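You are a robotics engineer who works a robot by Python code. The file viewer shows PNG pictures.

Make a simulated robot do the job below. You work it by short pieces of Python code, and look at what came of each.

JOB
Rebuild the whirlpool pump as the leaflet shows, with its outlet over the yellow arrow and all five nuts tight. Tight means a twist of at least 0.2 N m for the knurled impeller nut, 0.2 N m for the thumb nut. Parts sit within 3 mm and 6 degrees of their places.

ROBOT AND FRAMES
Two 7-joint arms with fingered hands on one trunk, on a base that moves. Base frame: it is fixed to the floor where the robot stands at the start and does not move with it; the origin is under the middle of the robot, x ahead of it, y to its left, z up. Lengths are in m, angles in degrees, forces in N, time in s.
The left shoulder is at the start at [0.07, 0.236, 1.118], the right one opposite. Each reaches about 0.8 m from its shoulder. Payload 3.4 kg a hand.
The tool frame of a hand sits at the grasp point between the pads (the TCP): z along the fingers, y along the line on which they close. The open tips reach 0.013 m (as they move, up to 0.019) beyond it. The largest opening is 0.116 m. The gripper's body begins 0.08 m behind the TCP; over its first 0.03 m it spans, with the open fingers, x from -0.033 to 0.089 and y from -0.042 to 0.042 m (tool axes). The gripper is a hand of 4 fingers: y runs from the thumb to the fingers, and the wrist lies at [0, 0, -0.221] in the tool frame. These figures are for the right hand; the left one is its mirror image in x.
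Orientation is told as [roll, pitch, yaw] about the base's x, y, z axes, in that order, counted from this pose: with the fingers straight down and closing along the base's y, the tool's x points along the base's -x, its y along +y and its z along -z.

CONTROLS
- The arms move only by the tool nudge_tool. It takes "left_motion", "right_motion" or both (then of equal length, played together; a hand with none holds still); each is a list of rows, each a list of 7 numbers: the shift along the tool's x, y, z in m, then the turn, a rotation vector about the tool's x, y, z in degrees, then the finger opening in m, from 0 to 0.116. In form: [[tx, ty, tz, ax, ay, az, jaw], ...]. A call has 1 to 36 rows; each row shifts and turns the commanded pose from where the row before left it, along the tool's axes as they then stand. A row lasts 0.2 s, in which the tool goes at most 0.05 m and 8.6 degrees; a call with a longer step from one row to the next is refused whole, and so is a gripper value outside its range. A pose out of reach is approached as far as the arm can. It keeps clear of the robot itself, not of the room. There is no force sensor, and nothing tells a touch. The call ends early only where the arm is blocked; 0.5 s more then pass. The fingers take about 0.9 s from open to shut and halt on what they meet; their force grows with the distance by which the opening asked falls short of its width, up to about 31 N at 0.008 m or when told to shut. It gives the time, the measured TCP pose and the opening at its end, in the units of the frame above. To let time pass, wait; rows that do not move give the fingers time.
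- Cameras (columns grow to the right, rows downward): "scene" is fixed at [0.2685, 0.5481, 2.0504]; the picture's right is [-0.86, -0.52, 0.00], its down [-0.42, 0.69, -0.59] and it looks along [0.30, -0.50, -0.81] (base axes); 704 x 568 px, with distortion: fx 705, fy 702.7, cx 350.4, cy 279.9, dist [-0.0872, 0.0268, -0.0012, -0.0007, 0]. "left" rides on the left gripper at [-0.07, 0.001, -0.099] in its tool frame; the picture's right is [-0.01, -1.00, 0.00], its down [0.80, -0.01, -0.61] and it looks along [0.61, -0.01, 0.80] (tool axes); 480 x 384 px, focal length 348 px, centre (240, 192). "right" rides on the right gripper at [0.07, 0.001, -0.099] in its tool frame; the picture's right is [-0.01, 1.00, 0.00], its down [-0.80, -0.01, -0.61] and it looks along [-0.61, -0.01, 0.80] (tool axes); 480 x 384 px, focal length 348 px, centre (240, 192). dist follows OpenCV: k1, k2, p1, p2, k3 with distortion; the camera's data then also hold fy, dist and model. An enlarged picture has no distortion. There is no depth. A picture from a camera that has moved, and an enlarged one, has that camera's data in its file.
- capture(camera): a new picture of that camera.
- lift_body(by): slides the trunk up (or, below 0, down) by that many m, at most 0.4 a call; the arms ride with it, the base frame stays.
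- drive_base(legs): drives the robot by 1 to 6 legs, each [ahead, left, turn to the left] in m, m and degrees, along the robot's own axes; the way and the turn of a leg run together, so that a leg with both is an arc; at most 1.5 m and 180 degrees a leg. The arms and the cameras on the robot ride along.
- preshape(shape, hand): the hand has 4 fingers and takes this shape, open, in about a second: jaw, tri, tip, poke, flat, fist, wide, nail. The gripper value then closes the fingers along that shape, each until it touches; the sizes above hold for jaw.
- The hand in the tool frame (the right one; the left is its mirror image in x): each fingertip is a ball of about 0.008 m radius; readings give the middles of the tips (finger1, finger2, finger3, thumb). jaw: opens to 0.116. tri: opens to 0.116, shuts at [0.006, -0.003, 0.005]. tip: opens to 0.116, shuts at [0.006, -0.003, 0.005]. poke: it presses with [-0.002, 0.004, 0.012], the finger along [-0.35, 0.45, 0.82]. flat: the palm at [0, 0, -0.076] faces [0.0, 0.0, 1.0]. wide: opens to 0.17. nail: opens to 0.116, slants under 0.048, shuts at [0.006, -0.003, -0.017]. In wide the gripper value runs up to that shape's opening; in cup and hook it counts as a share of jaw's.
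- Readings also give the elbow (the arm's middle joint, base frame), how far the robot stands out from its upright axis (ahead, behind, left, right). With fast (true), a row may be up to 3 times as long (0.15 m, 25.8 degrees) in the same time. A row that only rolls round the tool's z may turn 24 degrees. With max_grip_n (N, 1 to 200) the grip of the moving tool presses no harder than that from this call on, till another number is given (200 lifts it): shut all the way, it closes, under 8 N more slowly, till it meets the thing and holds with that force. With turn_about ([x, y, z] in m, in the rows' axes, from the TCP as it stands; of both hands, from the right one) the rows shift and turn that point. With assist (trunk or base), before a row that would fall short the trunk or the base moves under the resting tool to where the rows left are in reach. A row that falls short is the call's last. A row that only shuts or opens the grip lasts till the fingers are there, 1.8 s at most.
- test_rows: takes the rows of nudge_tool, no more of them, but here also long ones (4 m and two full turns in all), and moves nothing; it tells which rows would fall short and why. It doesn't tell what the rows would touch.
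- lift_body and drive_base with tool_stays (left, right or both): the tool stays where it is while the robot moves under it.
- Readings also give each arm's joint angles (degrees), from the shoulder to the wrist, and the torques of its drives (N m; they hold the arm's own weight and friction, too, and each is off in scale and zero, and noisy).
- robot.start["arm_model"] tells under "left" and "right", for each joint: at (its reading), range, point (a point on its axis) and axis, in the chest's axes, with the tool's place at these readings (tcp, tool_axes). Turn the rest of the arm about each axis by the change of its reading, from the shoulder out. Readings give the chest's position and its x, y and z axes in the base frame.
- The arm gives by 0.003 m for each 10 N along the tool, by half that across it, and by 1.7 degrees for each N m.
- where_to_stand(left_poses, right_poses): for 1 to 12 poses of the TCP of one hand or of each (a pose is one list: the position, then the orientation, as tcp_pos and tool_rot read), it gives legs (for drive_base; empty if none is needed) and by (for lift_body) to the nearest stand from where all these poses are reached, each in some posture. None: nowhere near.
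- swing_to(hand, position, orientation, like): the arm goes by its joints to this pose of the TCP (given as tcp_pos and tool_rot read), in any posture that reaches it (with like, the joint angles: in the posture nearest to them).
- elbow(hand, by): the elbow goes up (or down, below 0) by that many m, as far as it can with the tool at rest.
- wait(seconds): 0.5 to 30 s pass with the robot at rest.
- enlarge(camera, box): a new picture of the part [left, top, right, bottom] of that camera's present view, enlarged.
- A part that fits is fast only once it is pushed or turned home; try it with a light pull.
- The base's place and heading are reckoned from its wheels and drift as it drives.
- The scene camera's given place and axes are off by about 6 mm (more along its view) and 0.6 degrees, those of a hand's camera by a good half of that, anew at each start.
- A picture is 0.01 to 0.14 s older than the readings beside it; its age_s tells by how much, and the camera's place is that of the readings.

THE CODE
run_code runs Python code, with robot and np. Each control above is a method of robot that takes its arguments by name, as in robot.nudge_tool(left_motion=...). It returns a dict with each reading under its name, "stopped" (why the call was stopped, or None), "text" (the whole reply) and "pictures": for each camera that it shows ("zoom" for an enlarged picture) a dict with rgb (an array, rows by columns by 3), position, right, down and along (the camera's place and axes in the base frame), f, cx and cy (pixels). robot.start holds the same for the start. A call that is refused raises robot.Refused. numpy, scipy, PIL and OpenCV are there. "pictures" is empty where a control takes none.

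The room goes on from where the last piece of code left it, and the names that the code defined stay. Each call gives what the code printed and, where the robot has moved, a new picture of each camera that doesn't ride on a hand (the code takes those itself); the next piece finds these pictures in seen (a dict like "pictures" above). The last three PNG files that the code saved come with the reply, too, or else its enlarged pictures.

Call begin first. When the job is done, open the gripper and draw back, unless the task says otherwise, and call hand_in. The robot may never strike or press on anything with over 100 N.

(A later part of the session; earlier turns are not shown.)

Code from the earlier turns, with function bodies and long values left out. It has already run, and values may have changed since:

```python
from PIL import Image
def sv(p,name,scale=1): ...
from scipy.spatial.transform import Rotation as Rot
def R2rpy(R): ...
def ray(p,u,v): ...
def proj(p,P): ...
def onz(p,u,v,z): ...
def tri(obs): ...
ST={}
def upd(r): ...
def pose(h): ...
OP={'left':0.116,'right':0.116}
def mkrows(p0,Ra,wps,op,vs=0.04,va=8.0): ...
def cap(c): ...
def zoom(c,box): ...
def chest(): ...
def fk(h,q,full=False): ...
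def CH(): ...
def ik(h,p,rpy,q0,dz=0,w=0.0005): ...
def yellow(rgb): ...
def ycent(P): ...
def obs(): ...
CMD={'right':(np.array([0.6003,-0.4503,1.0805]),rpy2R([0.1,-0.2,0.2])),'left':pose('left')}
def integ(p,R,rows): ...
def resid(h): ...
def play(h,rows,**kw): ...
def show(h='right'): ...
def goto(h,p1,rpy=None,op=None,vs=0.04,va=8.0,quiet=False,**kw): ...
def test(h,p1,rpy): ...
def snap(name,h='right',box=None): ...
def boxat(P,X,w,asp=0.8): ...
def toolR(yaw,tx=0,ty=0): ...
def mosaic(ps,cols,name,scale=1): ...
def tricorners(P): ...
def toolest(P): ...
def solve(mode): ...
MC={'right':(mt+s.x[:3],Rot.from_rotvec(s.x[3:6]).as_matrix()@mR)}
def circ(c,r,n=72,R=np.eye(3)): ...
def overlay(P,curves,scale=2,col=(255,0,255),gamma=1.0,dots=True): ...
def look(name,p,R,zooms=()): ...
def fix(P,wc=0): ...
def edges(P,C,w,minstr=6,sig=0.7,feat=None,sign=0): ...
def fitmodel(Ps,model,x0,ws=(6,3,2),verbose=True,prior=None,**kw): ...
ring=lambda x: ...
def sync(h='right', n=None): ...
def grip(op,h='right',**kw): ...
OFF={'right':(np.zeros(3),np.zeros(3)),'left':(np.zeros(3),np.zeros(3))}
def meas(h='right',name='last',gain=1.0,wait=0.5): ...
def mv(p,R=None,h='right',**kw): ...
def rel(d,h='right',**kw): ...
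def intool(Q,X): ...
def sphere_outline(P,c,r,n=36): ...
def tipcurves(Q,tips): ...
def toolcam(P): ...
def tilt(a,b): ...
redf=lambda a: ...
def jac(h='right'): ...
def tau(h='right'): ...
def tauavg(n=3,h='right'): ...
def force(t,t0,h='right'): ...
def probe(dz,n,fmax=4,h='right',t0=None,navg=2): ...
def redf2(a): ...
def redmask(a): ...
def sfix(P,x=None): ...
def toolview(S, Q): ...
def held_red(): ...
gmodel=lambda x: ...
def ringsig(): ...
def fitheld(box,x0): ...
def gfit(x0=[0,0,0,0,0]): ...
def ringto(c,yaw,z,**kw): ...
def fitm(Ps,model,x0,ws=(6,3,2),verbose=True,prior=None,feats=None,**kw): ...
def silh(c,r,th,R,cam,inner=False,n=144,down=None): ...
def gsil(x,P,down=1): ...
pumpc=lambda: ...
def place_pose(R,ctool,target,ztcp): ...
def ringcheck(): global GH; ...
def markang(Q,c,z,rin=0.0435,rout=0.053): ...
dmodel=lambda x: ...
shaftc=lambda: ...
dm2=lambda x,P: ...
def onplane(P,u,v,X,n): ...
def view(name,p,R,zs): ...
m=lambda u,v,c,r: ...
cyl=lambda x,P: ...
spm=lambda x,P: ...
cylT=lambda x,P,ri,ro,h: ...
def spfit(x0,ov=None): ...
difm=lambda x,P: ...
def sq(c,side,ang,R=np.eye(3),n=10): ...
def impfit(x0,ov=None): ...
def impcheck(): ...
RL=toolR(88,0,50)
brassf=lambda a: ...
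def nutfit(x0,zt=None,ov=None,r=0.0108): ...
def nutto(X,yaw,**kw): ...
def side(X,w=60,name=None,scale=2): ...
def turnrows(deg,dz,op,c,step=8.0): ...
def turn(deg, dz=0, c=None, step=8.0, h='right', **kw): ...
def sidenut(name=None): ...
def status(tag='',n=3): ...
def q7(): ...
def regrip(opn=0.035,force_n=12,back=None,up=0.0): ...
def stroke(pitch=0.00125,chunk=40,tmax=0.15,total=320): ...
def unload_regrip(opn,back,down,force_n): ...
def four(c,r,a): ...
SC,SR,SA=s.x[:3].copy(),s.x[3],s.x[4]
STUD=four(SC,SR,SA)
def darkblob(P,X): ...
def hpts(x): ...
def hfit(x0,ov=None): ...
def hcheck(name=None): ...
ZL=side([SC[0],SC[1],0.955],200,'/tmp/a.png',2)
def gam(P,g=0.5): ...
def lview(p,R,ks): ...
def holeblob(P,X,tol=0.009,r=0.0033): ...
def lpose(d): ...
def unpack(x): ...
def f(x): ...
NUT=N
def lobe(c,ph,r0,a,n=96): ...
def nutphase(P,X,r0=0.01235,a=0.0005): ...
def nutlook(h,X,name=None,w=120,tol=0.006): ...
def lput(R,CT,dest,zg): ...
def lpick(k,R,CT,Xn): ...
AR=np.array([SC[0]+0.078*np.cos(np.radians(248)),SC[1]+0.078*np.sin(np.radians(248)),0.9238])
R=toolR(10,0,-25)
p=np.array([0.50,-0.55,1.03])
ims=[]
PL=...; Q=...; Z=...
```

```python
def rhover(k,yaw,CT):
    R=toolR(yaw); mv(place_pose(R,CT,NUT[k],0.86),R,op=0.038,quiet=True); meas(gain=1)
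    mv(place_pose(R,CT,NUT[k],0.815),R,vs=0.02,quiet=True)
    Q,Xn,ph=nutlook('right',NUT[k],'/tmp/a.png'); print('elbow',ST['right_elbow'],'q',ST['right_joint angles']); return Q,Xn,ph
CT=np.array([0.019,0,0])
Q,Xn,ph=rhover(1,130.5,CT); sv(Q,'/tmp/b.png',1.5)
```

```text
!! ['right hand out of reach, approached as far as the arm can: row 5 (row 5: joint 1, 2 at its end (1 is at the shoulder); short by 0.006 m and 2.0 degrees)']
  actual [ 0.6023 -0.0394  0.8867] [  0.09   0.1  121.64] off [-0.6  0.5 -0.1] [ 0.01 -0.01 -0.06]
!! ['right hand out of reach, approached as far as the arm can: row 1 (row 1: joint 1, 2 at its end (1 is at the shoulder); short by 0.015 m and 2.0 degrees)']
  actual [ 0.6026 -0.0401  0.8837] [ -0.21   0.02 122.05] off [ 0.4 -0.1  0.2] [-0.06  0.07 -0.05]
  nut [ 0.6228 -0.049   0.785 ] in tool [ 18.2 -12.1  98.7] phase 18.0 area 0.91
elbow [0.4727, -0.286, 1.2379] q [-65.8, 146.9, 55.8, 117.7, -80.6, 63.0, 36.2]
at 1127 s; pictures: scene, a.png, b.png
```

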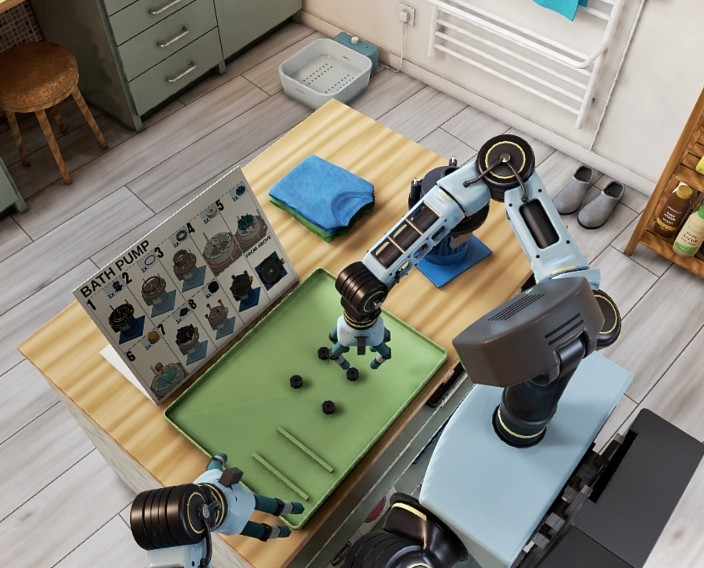

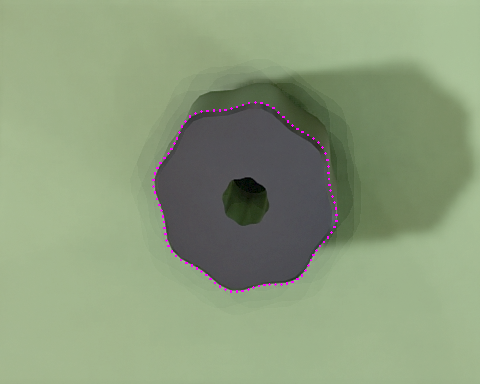

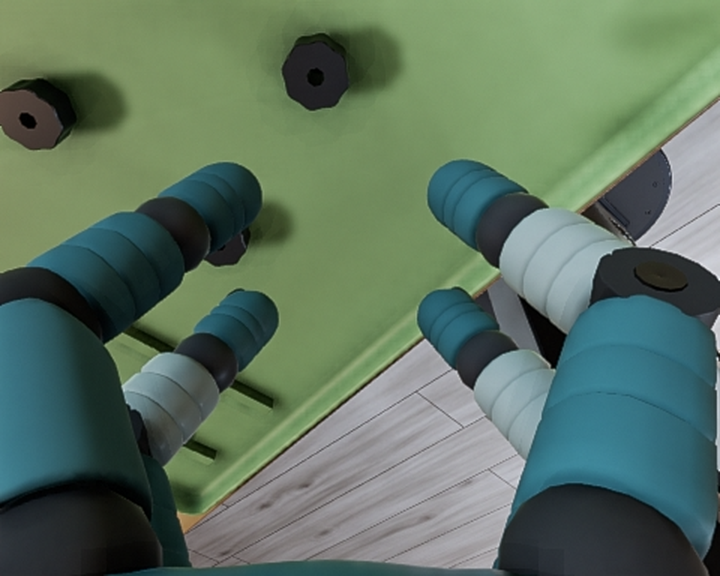

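```python
OFF['right']=(np.zeros(3),np.zeros(3))
goto('right',[0.60,-0.05,0.98],toolR(120)); goto('right',[0.56,-0.12,1.12],toolR(120))
print([ (j['range']) for j in robot.start['arm_model']['right']['joints']] if 'joints' in robot.start['arm_model']['right'] else robot.start['arm_model']['right'])
print(ST['right_elbow'],ST['chest position'])
r=upd(robot.elbow(hand='right',by=-0.12)); print(r['text'].split('\n')[0]); print(ST['right_elbow'],ST['right_joint angles'],ST['right_tcp_pos'])
```

```text
right cmd [ 0.6  -0.05  0.98] [  0.   0. 120.] res [-0.7  0.3 -0.9] [-0.1 -0.1  0. ] op 0.0381 q [-56.2, 141.1, 63.5, 119.0, -68.9, 74.9, 33.1] tau [10.33, 1.11, 4.91, -2.35, 0.04, 0.06, -0.02]
right cmd [ 0.56 -0.12  1.12] [  0.   0. 120.] res [-0.5 -1.9 -1. ] [-0.1 -0.   0. ] op 0.0382 q [-39.8, 125.9, 70.9, 117.6, -54.8, 97.3, 22.6] tau [7.99, 3.01, 4.16, -3.49, -0.01, 0.06, 0.07]
{'at': [-1.62, 146.57, 27.2, 106.34, -30.16, 88.92, 121.41], 'range': [[-66.0, 170.0], [-23.0, 147.0], [-147.0, 147.0], [2.0, 144.0], [-164.0, 164.0], [-115.0, 115.0], [-172.0, 172.0]], 'point': [[0.0677, -0.1689, 0.0003], [0.0677, -0.2358, 0.0003], [0.0694, -0.2809, 0.0688], [0.0993, -0.3754, 0.2351], [0.19, -0.3369, 0.2584], [0.3661, -0.2293, 0.2552], [0.3663, -0.2293, 0.2002]], 'axis': [[0.0, -1.0, 0.0003], [-0.9997, 0.0, 0.0261], [0.0218, -0.5506, 0.8345], [-0.4442, 0.7424, 0.5015], [0.8534, 0.5211, -0.0155], [-0.5212, 0.8535, -0.0011], [0.0034, 0.0008, -1.0]], 'slides': [False, False, False, False, False, False, False], 'tcp': [0.3669, -0.2292, 0.0337], 'tool_axes': [[-1.0, -0.0001, -0.0034], [-0.0001, 1.0, 0.0008], [0.0034, 0.0008, -1.0]]}
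[0.358, -0.3449, 1.2869] [0.2304, 0.1208, 1.1538]
time_s: 1131.0
[0.3934, -0.3544, 1.2321] [-65.3, 124.4, 99.0, 117.9, -62.9, 108.5, 29.8] [0.5593, -0.1222, 1.1188]
at 1131 s; pictures: scene
```

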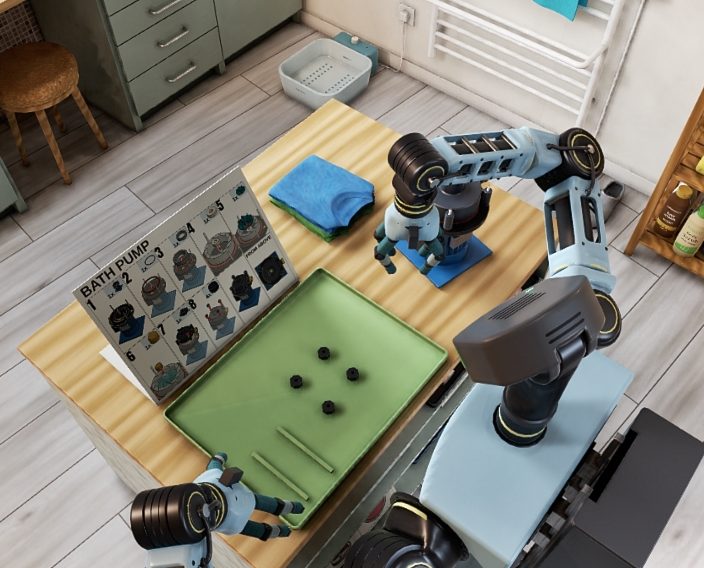

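```python
try:
    r=upd(robot.swing_to(hand='right',position=[0.56,-0.12,1.12],orientation=[0,0,120],like=[128,55,-100,118,-58,100,25]))
    print(r['text'][:300]); print(r['stopped'])
    CMD['right']=(np.array([0.56,-0.12,1.12]),toolR(120)); show('right'); print(ST['right_elbow'])
except robot.Refused as e: print('refused',e)
```

```text
time_s: 1136.0
left_tcp_pos: [0.5614, 0.3317, 1.0792]
left_tool_rot: [0.0, 30.0, 88.1]
left_opening: 0.1147
left_shape: jaw
left_fingertips: [[-0.0193, 0.0669, 0.0047], [0.0196, 0.066, 0.0046], [0.0187, -0.0662, 0.0049], [-0.019, -0.066, 0.0043]]
left_joint angles: [134.9, 101.0, -104.8, 134.3, -53.
None
right cmd [ 0.56 -0.12  1.12] [  0.   0. 120.] res [ 0.  -0.3  0.3] [-0.   0.1  0. ] op 0.0382 q [126.8, 55.5, -94.3, 117.5, -59.0, 103.2, 26.8] tau [8.61, -1.89, 4.71, -2.65, -0.15, -0.05, -0.01]
[0.378, -0.3498, 1.2584]
at 1136 s; pictures: scene
```

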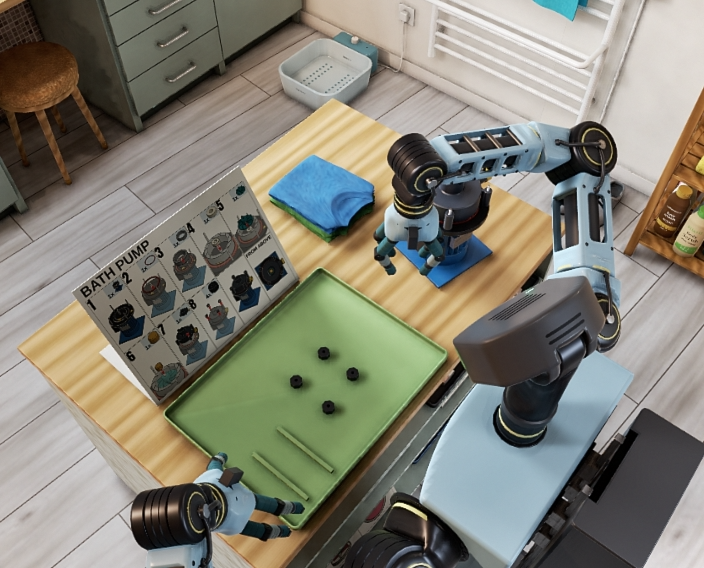

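```python
goto('right',[0.61,-0.04,0.95],toolR(130.5)); print(ST['right_elbow'])
Q,Xn,ph=rhover(1,130.5,CT); sv(Q,'/tmp/b.png',1.5)
```

```text
right cmd [ 0.61 -0.04  0.95] [  0.    0.  130.5] res [ 0.2  2.  -2.6] [-0.2  0.2 -0.1] op 0.0382 q [108.2, 38.4, -106.2, 116.1, -79.2, 79.9, 26.2] tau [10.8, -0.13, 5.23, -1.18, -0.15, -0.11, 0.05]
[0.4626, -0.3031, 1.219]
  actual [ 0.6129 -0.0342  0.8606] [  0.19  -0.06 130.45] off [1.3 0.9 0.6] [-0.08  0.18 -0.05]
  actual [ 0.6103 -0.0343  0.815 ] [ -0.1    0.06 130.41] off [-0.1  1.8  0.6] [-0.06  0.07 -0.14]
no hole
elbow [0.4869, -0.2856, 1.1606] q [94.9, 33.4, -116.5, 111.5, -95.2, 66.2, 29.8]
at 1141 s; pictures: scene, a.png, b.png
```

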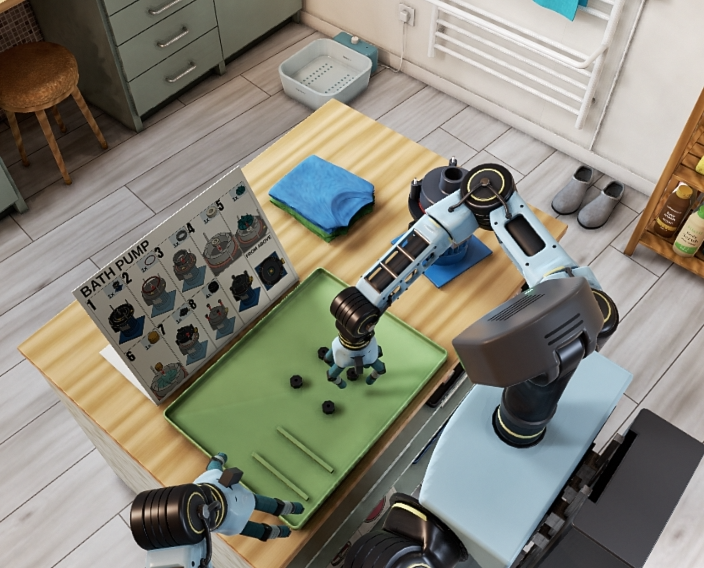

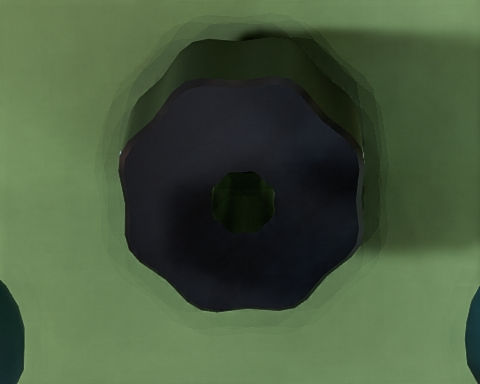

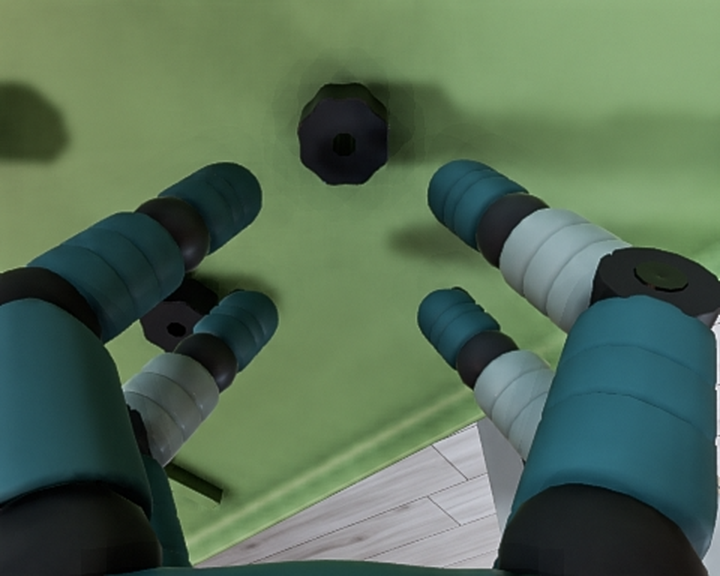

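```python
def nutsil(c,ph,cam,up=np.array([0,0,1.]),Rt=np.eye(3),n=128,r0=0.0124,a=0.0005):
    th=np.linspace(0,2*np.pi,n,endpoint=False); r=r0+a*np.cos(8*(th-ph)); d=np.stack([np.cos(th),np.sin(th),0*th],1)
    C=d*r[:,None]; face=(d@(cam-c))>r
    C=C-up*np.where(face,0.0137,0.0007)[:,None]; return C@Rt.T+c
def nutfit(Z,X,ph=None,ws=(8,4,2)):
    best=None
    for p0 in ([np.radians(ph)] if ph is not None else np.radians([0,15,30])):
        x=fitm([Z],lambda x,P:[nutsil(np.array([x[0],x[1],X[2]]),x[2]*100,P['position'])],[X[0],X[1],p0/100],ws=ws,minstr=4,verbose=False)
        C=nutsil(np.array([x[0],x[1],X[2]]),x[2]*100,Z['position']); e=edges(Z,C,3,minstr=4); uv=proj(Z,C)
        sc=sum(np.linalg.norm(uv[i]-q)<1.0 for i,q,_ in e)
        if best is None or sc>best[0]: best=(sc,x,C)
    sc,x,C=best; return np.array([x[0],x[1],X[2]]),np.degrees(x[2]*100)%45,sc,C
def nutlook(h,X,name=None,w=130):
    Q=meas(h,gain=1.0); Z=fix(snap('nz',h,box=boxat(Q,X-[0,0,0.005],w))); Z['position']=Q['position']; Z['right'],Z['down'],Z['along']=Q['right'],Q['down'],Q['along']
    Xn,ph,sc,C=nutfit(Z,X,ws=(20,10,4,2)); c=intool(Q,Xn)
    print('  nut',Xn.round(4),'in tool',(c*1e3).round(1),'phase %.1f'%ph,'score',sc)
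    if name: sv({'rgb':overlay(Z,[C],1,gamma=0.6)},name,1)
    return Q,Xn,ph
Q,Xn,ph=nutlook('right',NUT[1],'/tmp/a.png')
R=toolR(130.5); Xn=(Xn+NUT[1])/2
mv(place_pose(R,CT,Xn,0.797),R,vs=0.015,quiet=True); meas(gain=0.6)
mv(place_pose(R,CT,Xn,0.785),R,vs=0.006,quiet=True)
Q,X2,ph=nutlook('right',NUT[1],'/tmp/b.png',160); sv(Q,'/tmp/c.png',1.5)
```

```text
actual [ 0.6104 -0.0343  0.8151] [ -0.1    0.07 130.4 ] off [-0.1  1.8  0.7] [-0.06  0.07 -0.15]
  nut [ 0.6231 -0.049   0.785 ] in tool [19.4 -0.2 30.1] phase 18.1 score 80
  actual [ 0.6116 -0.035   0.7963] [  0.09   0.   130.86] off [0.2 1.7 0.3] [-0.1   0.11  0.07]
  actual [ 0.6111 -0.0349  0.7838] [  0.19   0.04 130.4 ] off [ 0.1  1.6 -0.9] [-0.26  0.22 -0.04]
  nut [ 0.624  -0.0487  0.785 ] in tool [18.8 -0.8 -1.2] phase 18.3 score 67
at 1144 s; pictures: scene, a.png, b.png, c.png
```

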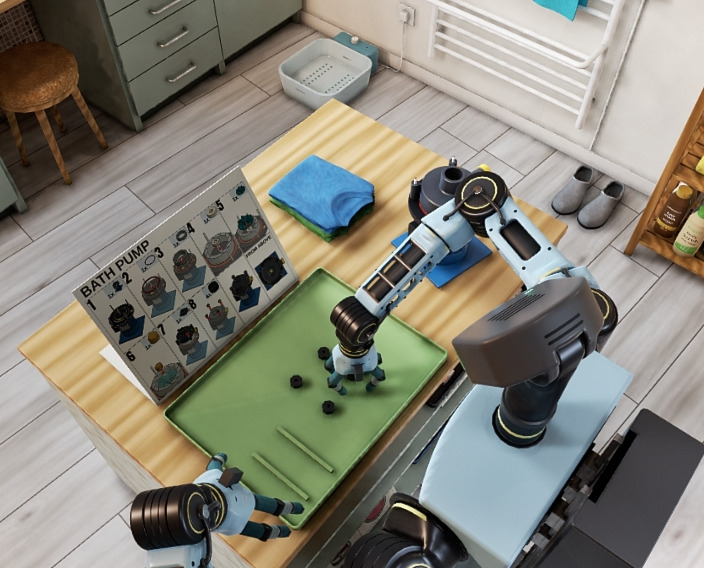

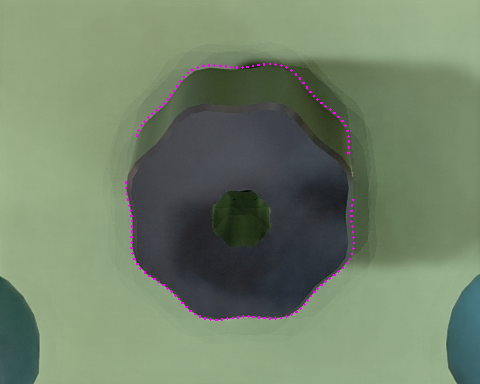

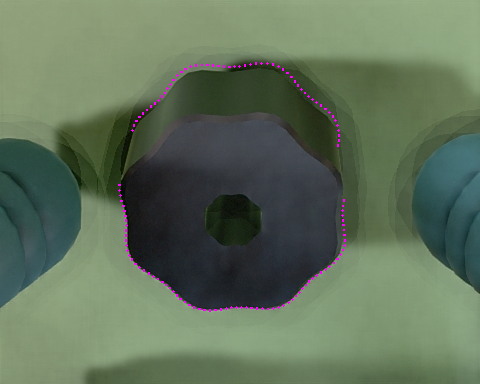

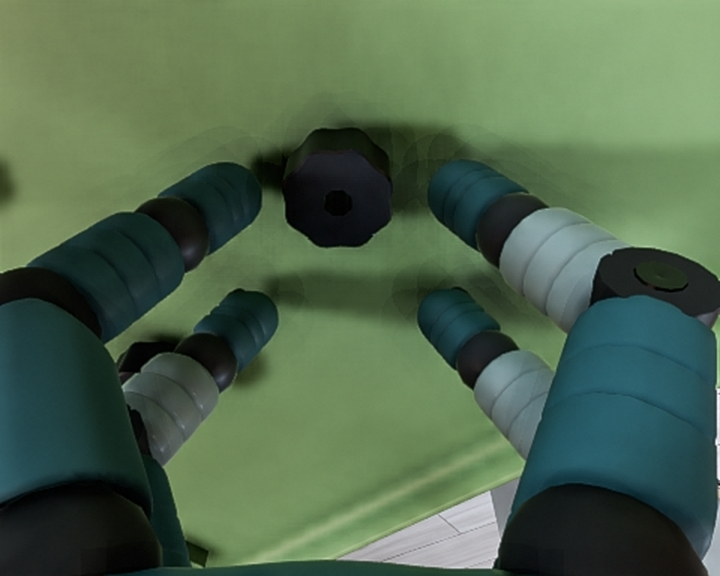

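```python
def inhand(x0,name=None,tilt=True):
    P=toolcam(snap('f')); Z=toolcam(snap('z',box=boxat(P,x0[:3]+[0,0,0.005],125)))
    def mdl(x,P):
        Rt=Rot.from_rotvec([0,x[4]*100,0]).as_matrix()
        return [nutsil(x[:3],x[3]*100,P['position'],up=np.array([0,0,-1.]),Rt=Rt),circ(x[:3],0.0033,32,Rt)]
    x=fitm([Z],mdl,np.r_[x0[:3],x0[3]/100,0],ws=(14,8,4,2),minstr=3,verbose=False,prior=lambda x:np.array([x[4]*100/0.05]))
    print('  in hand',(x[:3]*1e3).round(2),'phase %.1f tilt %.1f'%(np.degrees(x[3]*100),np.degrees(x[4]*100)),'op',ST['right_opening'])
    if name: sv({'rgb':overlay(Z,mdl(x,Z),1.5,gamma=0.55)},name,1)
    return np.r_[x[:3],x[3]*100]
grip(0.0,max_grip_n=12)
rel([0,0,0.008],vs=0.008,quiet=True); rel([0,0,0.04],vs=0.015)
IH=inhand(np.array([0.019,0.0003,0.0005,np.radians(22.5)]),'/tmp/a.png'); sv(cap('right'),'/tmp/b.png',1.5)
```

```text
op 0.0165 tips [[0.0194, 0.0212, 0.0051], [-0.0182, 0.0083, 0.0054], [-0.0189, -0.0067, 0.0055], [0.0186, -0.021, 0.0043]]
right cmd [ 0.6111 -0.0365  0.8327] [ -0.1  -0.  130.4] res [-0.2  1.6 -0.7] [-0.2  0.1 -0. ] op 0.0137 q [96.2, 34.6, -114.7, 112.7, -93.5, 68.6, 29.3] tau [12.33, -0.59, 5.56, -0.6, -0.03, 0.07, -0.04]
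  in hand [17.5   0.15  0.05] phase 18.8 tilt -0.2 op 0.0137
at 1148 s; pictures: scene, a.png, b.png
```

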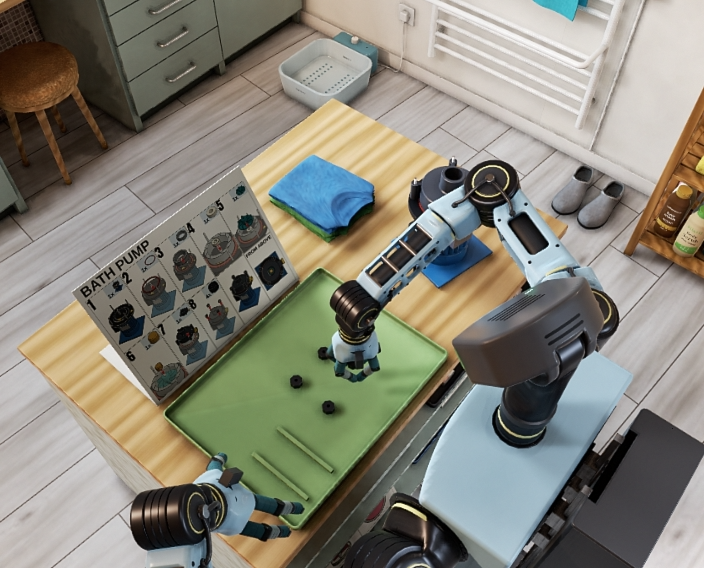

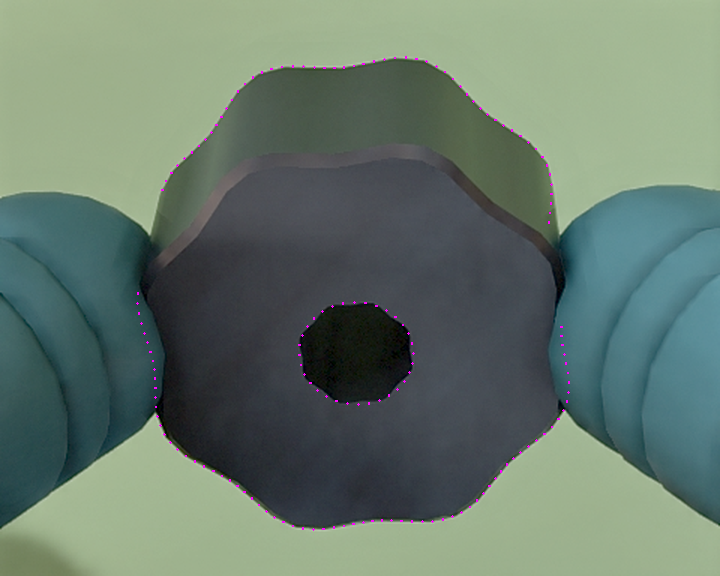

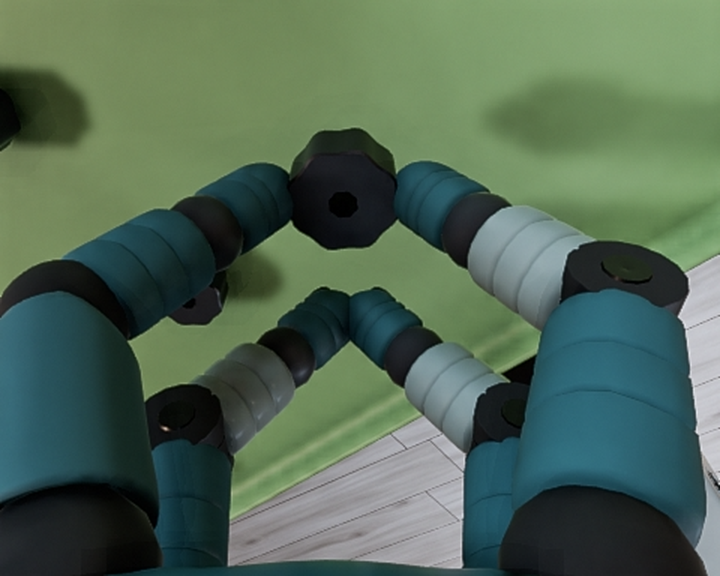

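```python
ZT=0.9846
def tostud(k,yaw,IH,gap=0.04):
    R=toolR(yaw); c=np.array([IH[0],IH[1],0])
    mv([0.61,-0.10,0.98],toolR((yaw+R2rpy(CMD['right'][1])[2]%360)/2),vs=0.03,quiet=True)
    mv([0.60,-0.22,1.06],R,vs=0.03,quiet=True)
    mv(place_pose(R,c,STUD[k],1.06),R,vs=0.03,quiet=True); meas(gain=0.8)
    mv(place_pose(R,c,STUD[k],ZT+0.018+IH[2]+gap),R,vs=0.015); print('elbow',ST['right_elbow'])
def leftin(x=0.59):
    goto('left',[x,0.1,1.0],RL,quiet=True); goto('left',[x,-0.13,0.985],RL)
def leftout():
    goto('left',[0.58,0.20,1.02],RL,quiet=True); goto('left',[0.56,0.33,1.08],toolR(88,0,30))
tostud(1,200,IH); leftin(0.59)
Q=meas(); IH=inhand(IH,'/tmp/a.png'); X=np.array([*STUD[1],ZT])
Z=fix(snap('z',box=boxat(Q,X,160))); sv({'rgb':overlay(Z,[circ(X,0.002,16),circ(X-[0,0,0.014],0.009,40)],2,gamma=0.7)},'/tmp/b.png',1)
PL=fix(snap('l','left')); ZL=fix(snap('lz','left',box=boxat(PL,X+[0,0,0.025],100))); sv({'rgb':ZL['rgb'][::-1,::-1]},'/tmp/c.png',2)
```

```text
actual [ 0.5751 -0.3905  1.0615] [  -0.24    0.21 -159.93] off [-0.1 -1.8  0.2] [-0.02  0.13  0.02]
right cmd [ 0.5754 -0.3845  1.0424] [   0.     0.1 -160. ] res [-0.6 -1.3  0.8] [0.2 0.  0. ] op 0.0137 q [114.0, 83.3, -96.6, 98.5, -84.4, 106.4, -102.3] tau [7.24, -3.57, 5.67, -0.5, 0.03, -0.14, -0.02]
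elbow [0.281, -0.3967, 1.1745]
left cmd [ 0.59  -0.13   0.985] [-0. 50. 88.] res [ 1.8  1.  -0.5] [0.  0.1 0.1] op 0.1147 q [115.7, 7.2, -118.0, 104.0, -72.8, 12.0, 95.2] tau [10.76, 1.53, 5.2, -2.98, -0.18, -0.76, 0.03]
  actual [ 0.5758 -0.3879  1.0426] [  -0.18    0.23 -159.88] off [ 0.4 -3.4  0.2] [ 0.23 -0.02  0.15]
  in hand [17.72  0.22 -0.03] phase 17.8 tilt -0.1 op 0.0137
Traceback (most recent call last):
  File "code132", line 14, in <module>
    Z=fix(snap('z',box=boxat(Q,X,160))); sv({'rgb':overlay(Z,[circ(X,0.002,16),circ(X-[0,0,0.014],0.009,40)],2,gamma=0.7)},'/tmp/b.png',1)
                       ~~~~~^^^^^^^^^
  File "code17", line 40, in boxat
    u,v=proj(P,X)[0]; H,W=P['rgb'].shape[:2]
        ~~~~^^^^^
  File "code4", line 19, in proj
    P=np.atleast_2d(P); c=(P-np.array(p['position']))@camR(p).T
                           ~^~~~~~~~~~~~~~~~~~~~~~~~
ValueError: operands could not be broadcast together with shapes (1,4) (3,)
at 1159 s; pictures: scene, a.png
```

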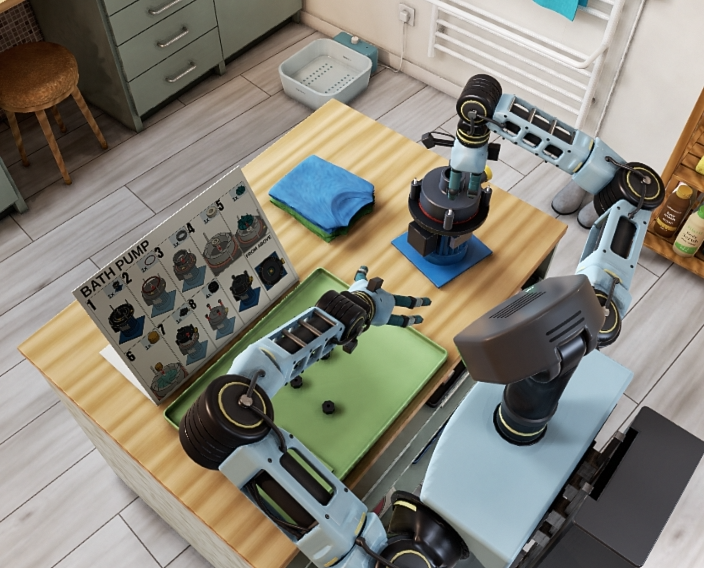

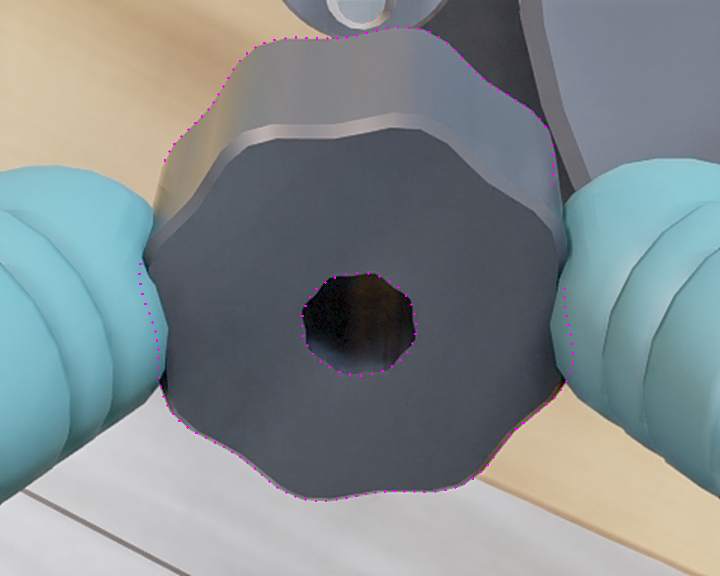

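```python
print(STUD)
ST3=[np.array([s[0],s[1],ZT]) for s in STUD]
upd(robot.elbow(hand='right',by=0.04)); show('right'); print(ST['right_elbow'])
Q=meas(); X=ST3[1]
Z=fix(snap('z',box=boxat(Q,X,160))); sv({'rgb':overlay(Z,[circ(X,0.002,16),circ(X-[0,0,0.014],0.009,40)],2,gamma=0.7)},'/tmp/b.png',1)
PL=fix(snap('l','left')); ZL=fix(snap('lz','left',box=boxat(PL,X+[0,0,0.025],100))); 
Nw=Q['ep']+Q['eR']@IH[:3]
sv({'rgb':overlay(ZL,[circ(X,0.002,16),circ(X-[0,0,0.014],0.009,40),circ(Nw-[0,0,0.018],0.008,40)],2)[::-1,::-1]},'/tmp/c.png',1)
```

```text
[[ 0.6919 -0.4207  0.9846]
 [ 0.5918 -0.3804  0.9846]
 [ 0.5515 -0.4804  0.9846]
 [ 0.6515 -0.5207  0.9846]]
right cmd [ 0.5754 -0.3845  1.0424] [   0.     0.1 -160. ] res [ 0.4 -3.5  0.2] [0.3 0.  0.1] op 0.0137 q [156.1, 80.1, -143.6, 99.0, -78.8, 100.2, -103.1] tau [7.52, -8.91, 5.62, -1.39, 0.03, -0.07, 0.04]
[0.2728, -0.3925, 1.2073]
  actual [ 0.5758 -0.388   1.0424] [  -0.18    0.22 -159.87] off [ 0.4 -3.5  0. ] [ 0.23 -0.02  0.15]
at 1161 s; pictures: scene, b.png, c.png
```

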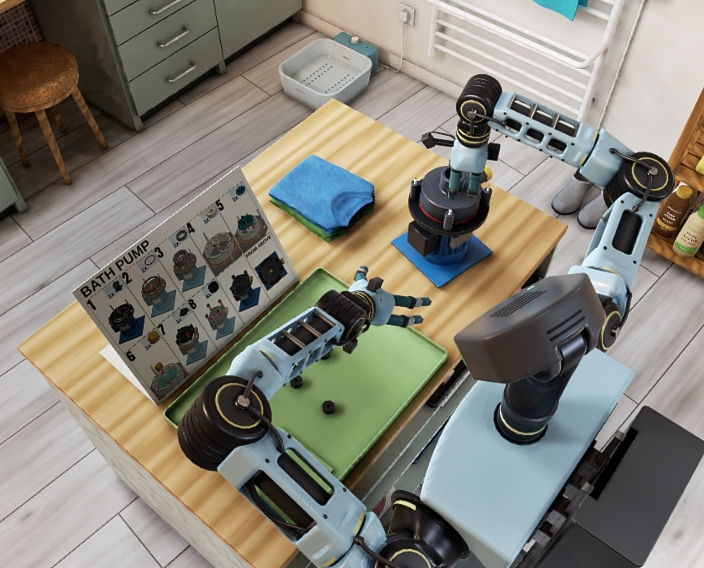

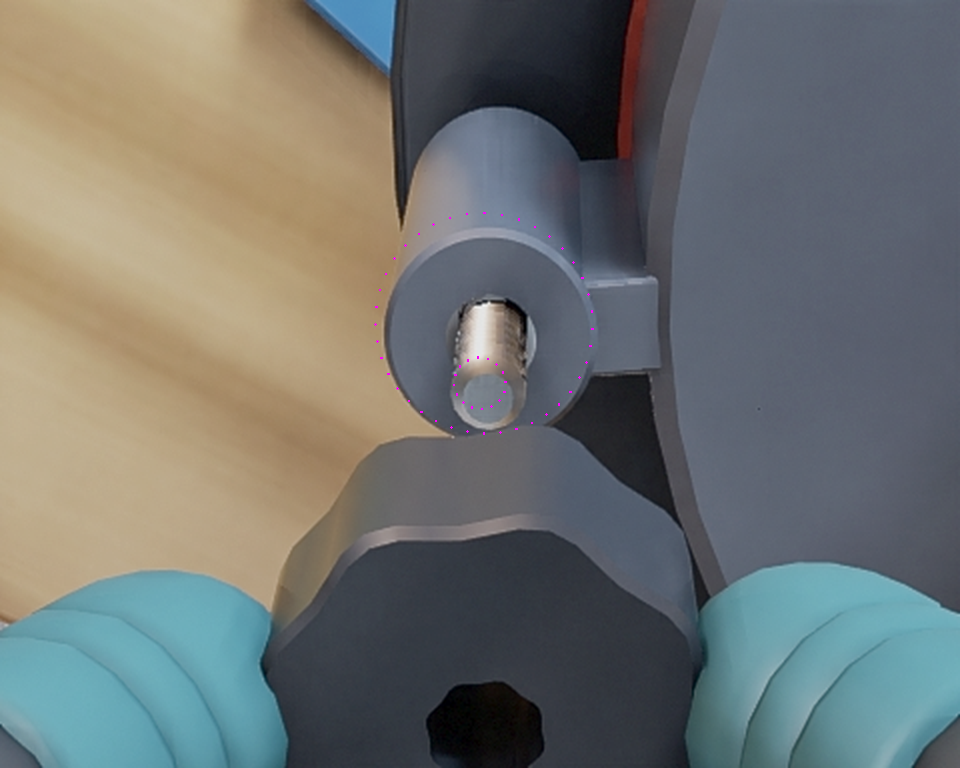

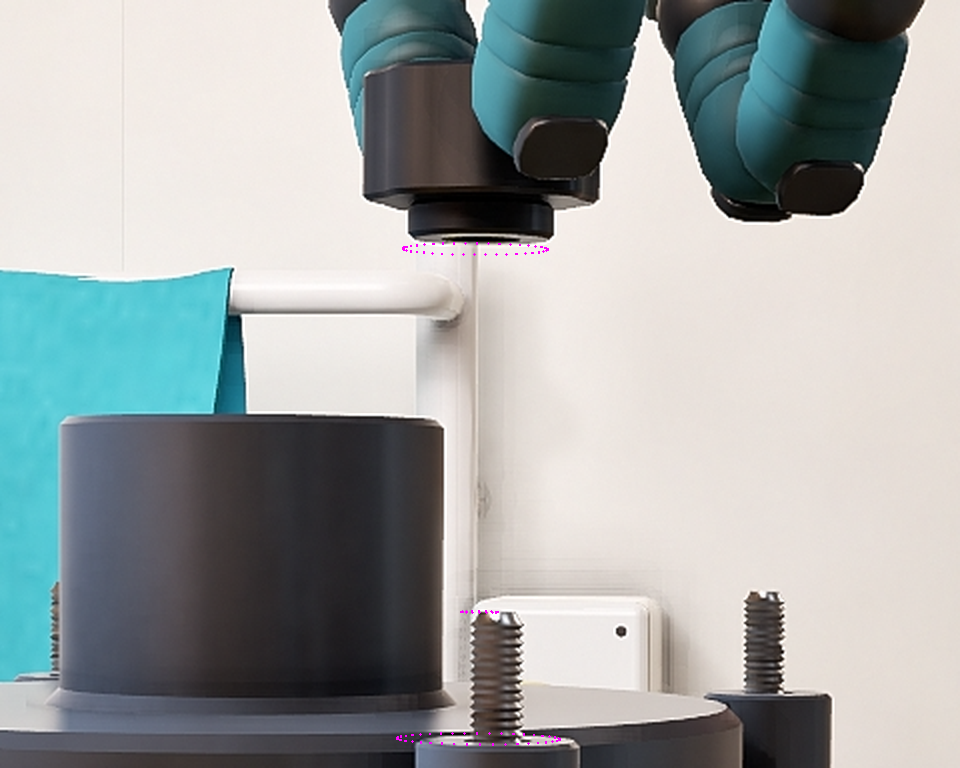

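```python
def tipfit(Z,X):
    x=fitm([Z],lambda x,P:[circ([x[0],x[1],X[2]],0.00215,32)],X[:2],ws=(9,5,2),minstr=2,verbose=False); return np.array([x[0],x[1],X[2]])
print(onz(Z,487/2,394/2,ZT), onz(Z,487/2,394/2,ZT-0.0016))
Xs=onz(Z,487/2,394/2,ZT-0.001)
upd(robot.elbow(hand='right',by=-0.022)); show('right')
R=toolR(200); c=np.array([IH[0],IH[1],0]); meas()
mv(place_pose(R,c,Xs,ZT+0.018+0.012),R,vs=0.01,quiet=True); Q=meas(gain=0.7)
mv(place_pose(R,c,Xs,ZT+0.018+0.002),R,vs=0.005,quiet=True); Q=meas(gain=0.5)
print('nut-stud',((Q['ep']+Q['eR']@IH[:3]-Xs)*1e3).round(1))
def look2(X,tag='',w=70):
    Q=fix(snap('f')); Z=toolcam(snap('z',box=boxat(toolcam(Q),IH[:3]+[0,0,0.03],170)))
    ax=np.array([[IH[0]+0.0087,IH[1],z] for z in np.arange(0.02,0.09,0.003)])
    a=overlay(Z,[ax],2,gamma=0.7)
    PL=fix(snap('l','left')); ZL=snap('lz','left',box=boxat(PL,X+[0,0,0.003],w))
    b=np.array(Image.fromarray(gam(ZL,0.75)[::-1,::-1]).resize((960,768),Image.LANCZOS)); mosaic([a,b],2,'/tmp/a%s.png'%tag)
look2(ST3[1])
```

```text
[ 0.5913 -0.3812  0.9846] [ 0.5907 -0.3813  0.983 ]
right cmd [ 0.5754 -0.3845  1.0424] [   0.     0.1 -160. ] res [ 0.5 -3.4  0.4] [0.2 0.  0.1] op 0.0137 q [138.7, 82.4, -123.2, 98.8, -81.6, 103.9, -102.5] tau [7.39, -6.72, 6.05, -0.98, -0.04, 0.02, 0.01]
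  actual [ 0.5758 -0.388   1.0424] [  -0.2     0.22 -159.88] off [ 0.4 -3.6 -0. ] [ 0.24 -0.01  0.15]
  actual [ 0.572  -0.3846  1.0133] [   0.28   -0.28 -159.92] off [-1.2 -1.8 -0.9] [-0.01  0.11  0.2 ]
  actual [ 0.5754 -0.3859  1.005 ] [  -0.02   -0.01 -160.38] off [-0.6 -1.2 -0.7] [-0.    0.11  0.01]
nut-stud [ 1.2  1.1 21.4]
at 1166 s; pictures: scene, a.png
```

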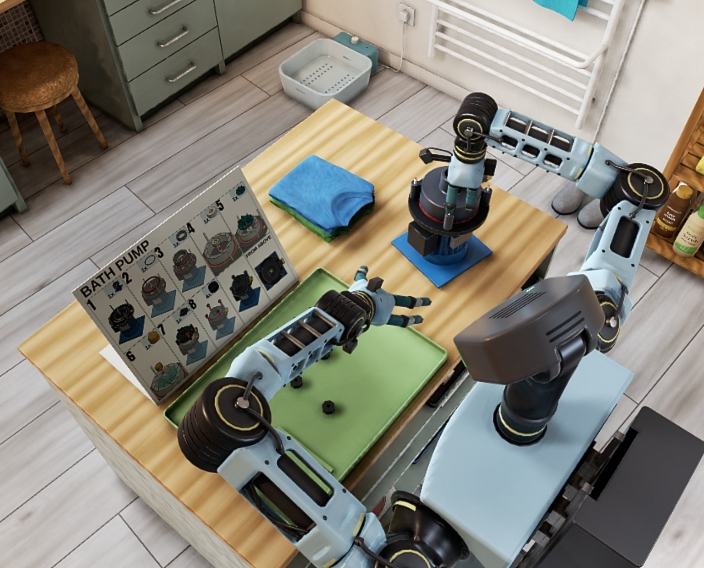

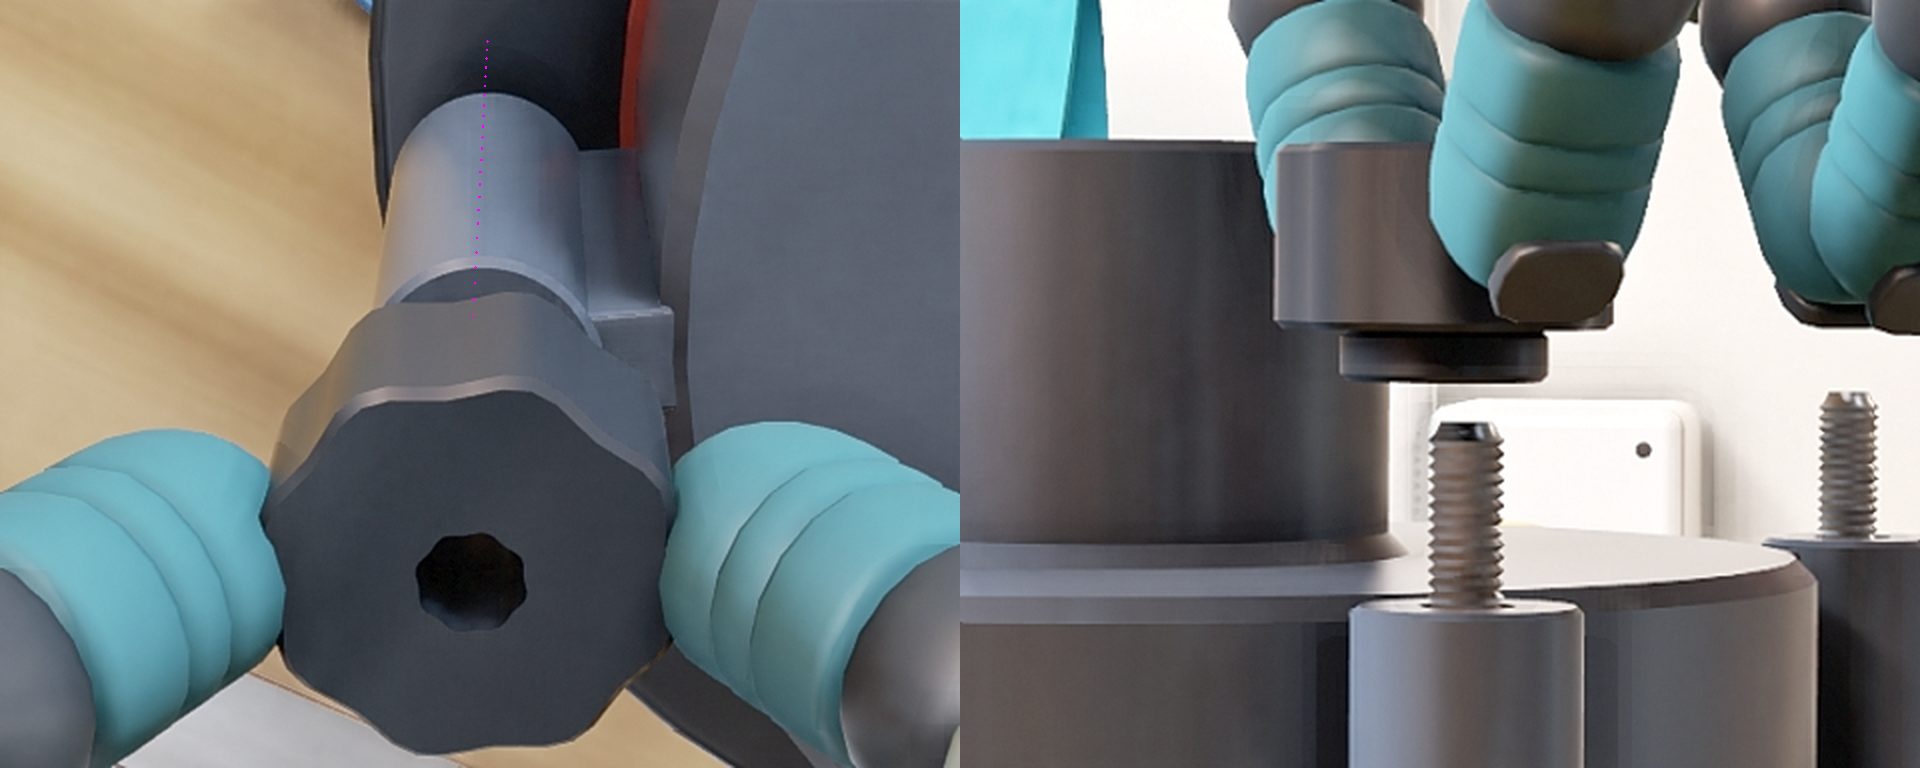

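```python
rel([-0.0015,-0.0009,-0.001],vs=0.003); Q=meas(gain=0.5); print('nut-stud',((Q['ep']+Q['eR']@IH[:3]-Xs)*1e3).round(1)); look2(ST3[1])
```

```text
right cmd [ 0.5738 -0.3862  1.0045] [   0.     0.1 -160.2] res [ 0.2  0.3 -1.1] [ 0.   0.  -0.2] op 0.0137 q [134.9, 85.0, -124.4, 101.8, -84.6, 99.2, -101.7] tau [6.97, -6.4, 5.75, -0.39, -0.07, 0.0, -0.02]
  actual [ 0.5734 -0.3866  1.0037] [  -0.04    0.04 -160.36] off [-0.5 -0.9 -0.8] [ 0.02  0.1  -0.07]
nut-stud [-0.8  0.4 20.1]
at 1167 s; pictures: scene, a.png
```

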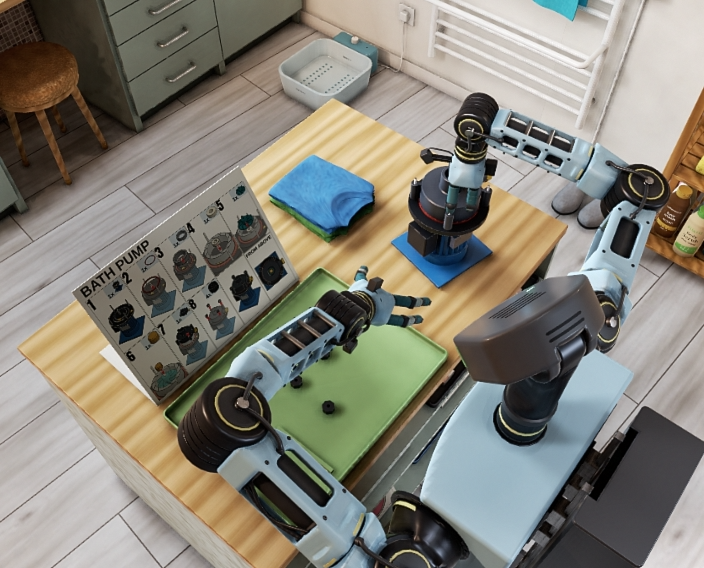

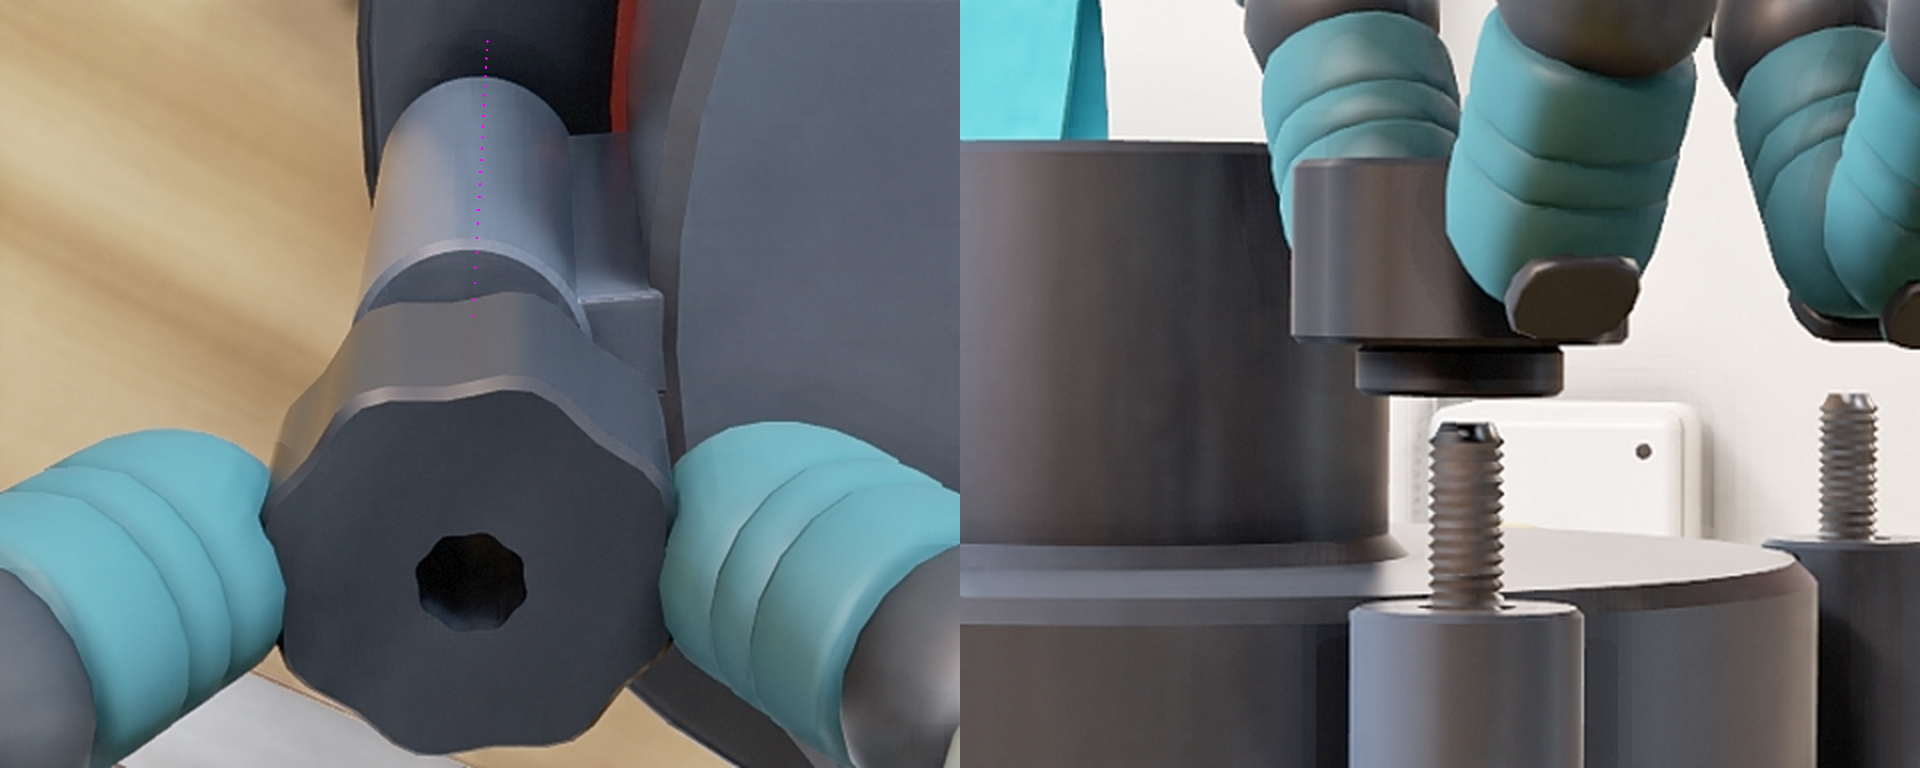

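```python
rel([-0.0003,0.0003,0],quiet=True); T0=tauavg(6)
hit=probe(0.001,15,fmax=2.5,t0=T0); Q=meas(gain=0); IH2=inhand(IH); look2(ST3[1]); print(hit)
```

```text
z_nom 1.0027 dev [0.9 1.3 0.6] F [ 0.  -0.  -0.1] fz -0.1 t7 0.01 op 0.0137
z_nom 1.0017 dev [-0.6 -1.  -0.2] F [ 0.1 -0.1  0.2] fz 0.3 t7 0.01 op 0.0137
z_nom 1.0007 dev [-0.4  0.4 -0.2] F [ 0.2  0.2 -0.3] fz -0.2 t7 -0.04 op 0.0137
z_nom 0.9997 dev [-0.5  0.9  0.8] F [ 0.1 -0.2 -0.1] fz -0.1 t7 0.02 op 0.0137
z_nom 0.9987 dev [1.  0.2 1. ] F [ 0.1 -0.3  0.7] fz 0.8 t7 -0.00 op 0.0136
z_nom 0.9977 dev [ 0.3  0.  -0.2] F [-0.2  0.2  0.2] fz 0.1 t7 -0.00 op 0.0141
z_nom 0.9967 dev [-0.   0.1  0.8] F [-0.2  0.   0.8] fz 0.6 t7 0.01 op 0.0141
z_nom 0.9957 dev [-0.5 -0.7  0.4] F [-0.2  0.2  0.3] fz 0.2 t7 0.00 op 0.0141
z_nom 0.9947 dev [ 0.2  0.1 -1. ] F [-0.2 -0.1  0.2] fz 0.1 t7 0.03 op 0.0141
z_nom 0.9937 dev [ 1.6 -0.8 -0.8] F [-0.3  0.   0.1] fz -0.1 t7 -0.02 op 0.0141
z_nom 0.9927 dev [-1.   0.1 -0.1] F [-0.1  0.1  0.4] fz 0.3 t7 -0.00 op 0.0141
z_nom 0.9917 dev [ 0.9 -0.5 -0.2] F [ 0.1 -0.1  0.4] fz 0.5 t7 0.02 op 0.0141
z_nom 0.9907 dev [ 0.3 -0.3 -1.3] F [-0.3  0.6 -0.1] fz -0.3 t7 0.00 op 0.0148
z_nom 0.9897 dev [ 0.3 -0.3 -0.3] F [-0.1  0.7 -0.3] fz -0.4 t7 0.01 op 0.0148
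z_nom 0.9887 dev [ 0.3 -0.2  0.4] F [ 0.3 -1.3  1.7] fz 1.9 t7 -0.03 op 0.0147
  actual [ 0.5731 -0.387   0.9894] [   0.      0.1  -160.41] off [-0.5 -0.9 -0.8] [ 0.02  0.1  -0.07]
  in hand [17.73  0.26 -0.42] phase 17.3 tilt -0.2 op 0.0143
False
at 1185 s; pictures: scene, a.png
```

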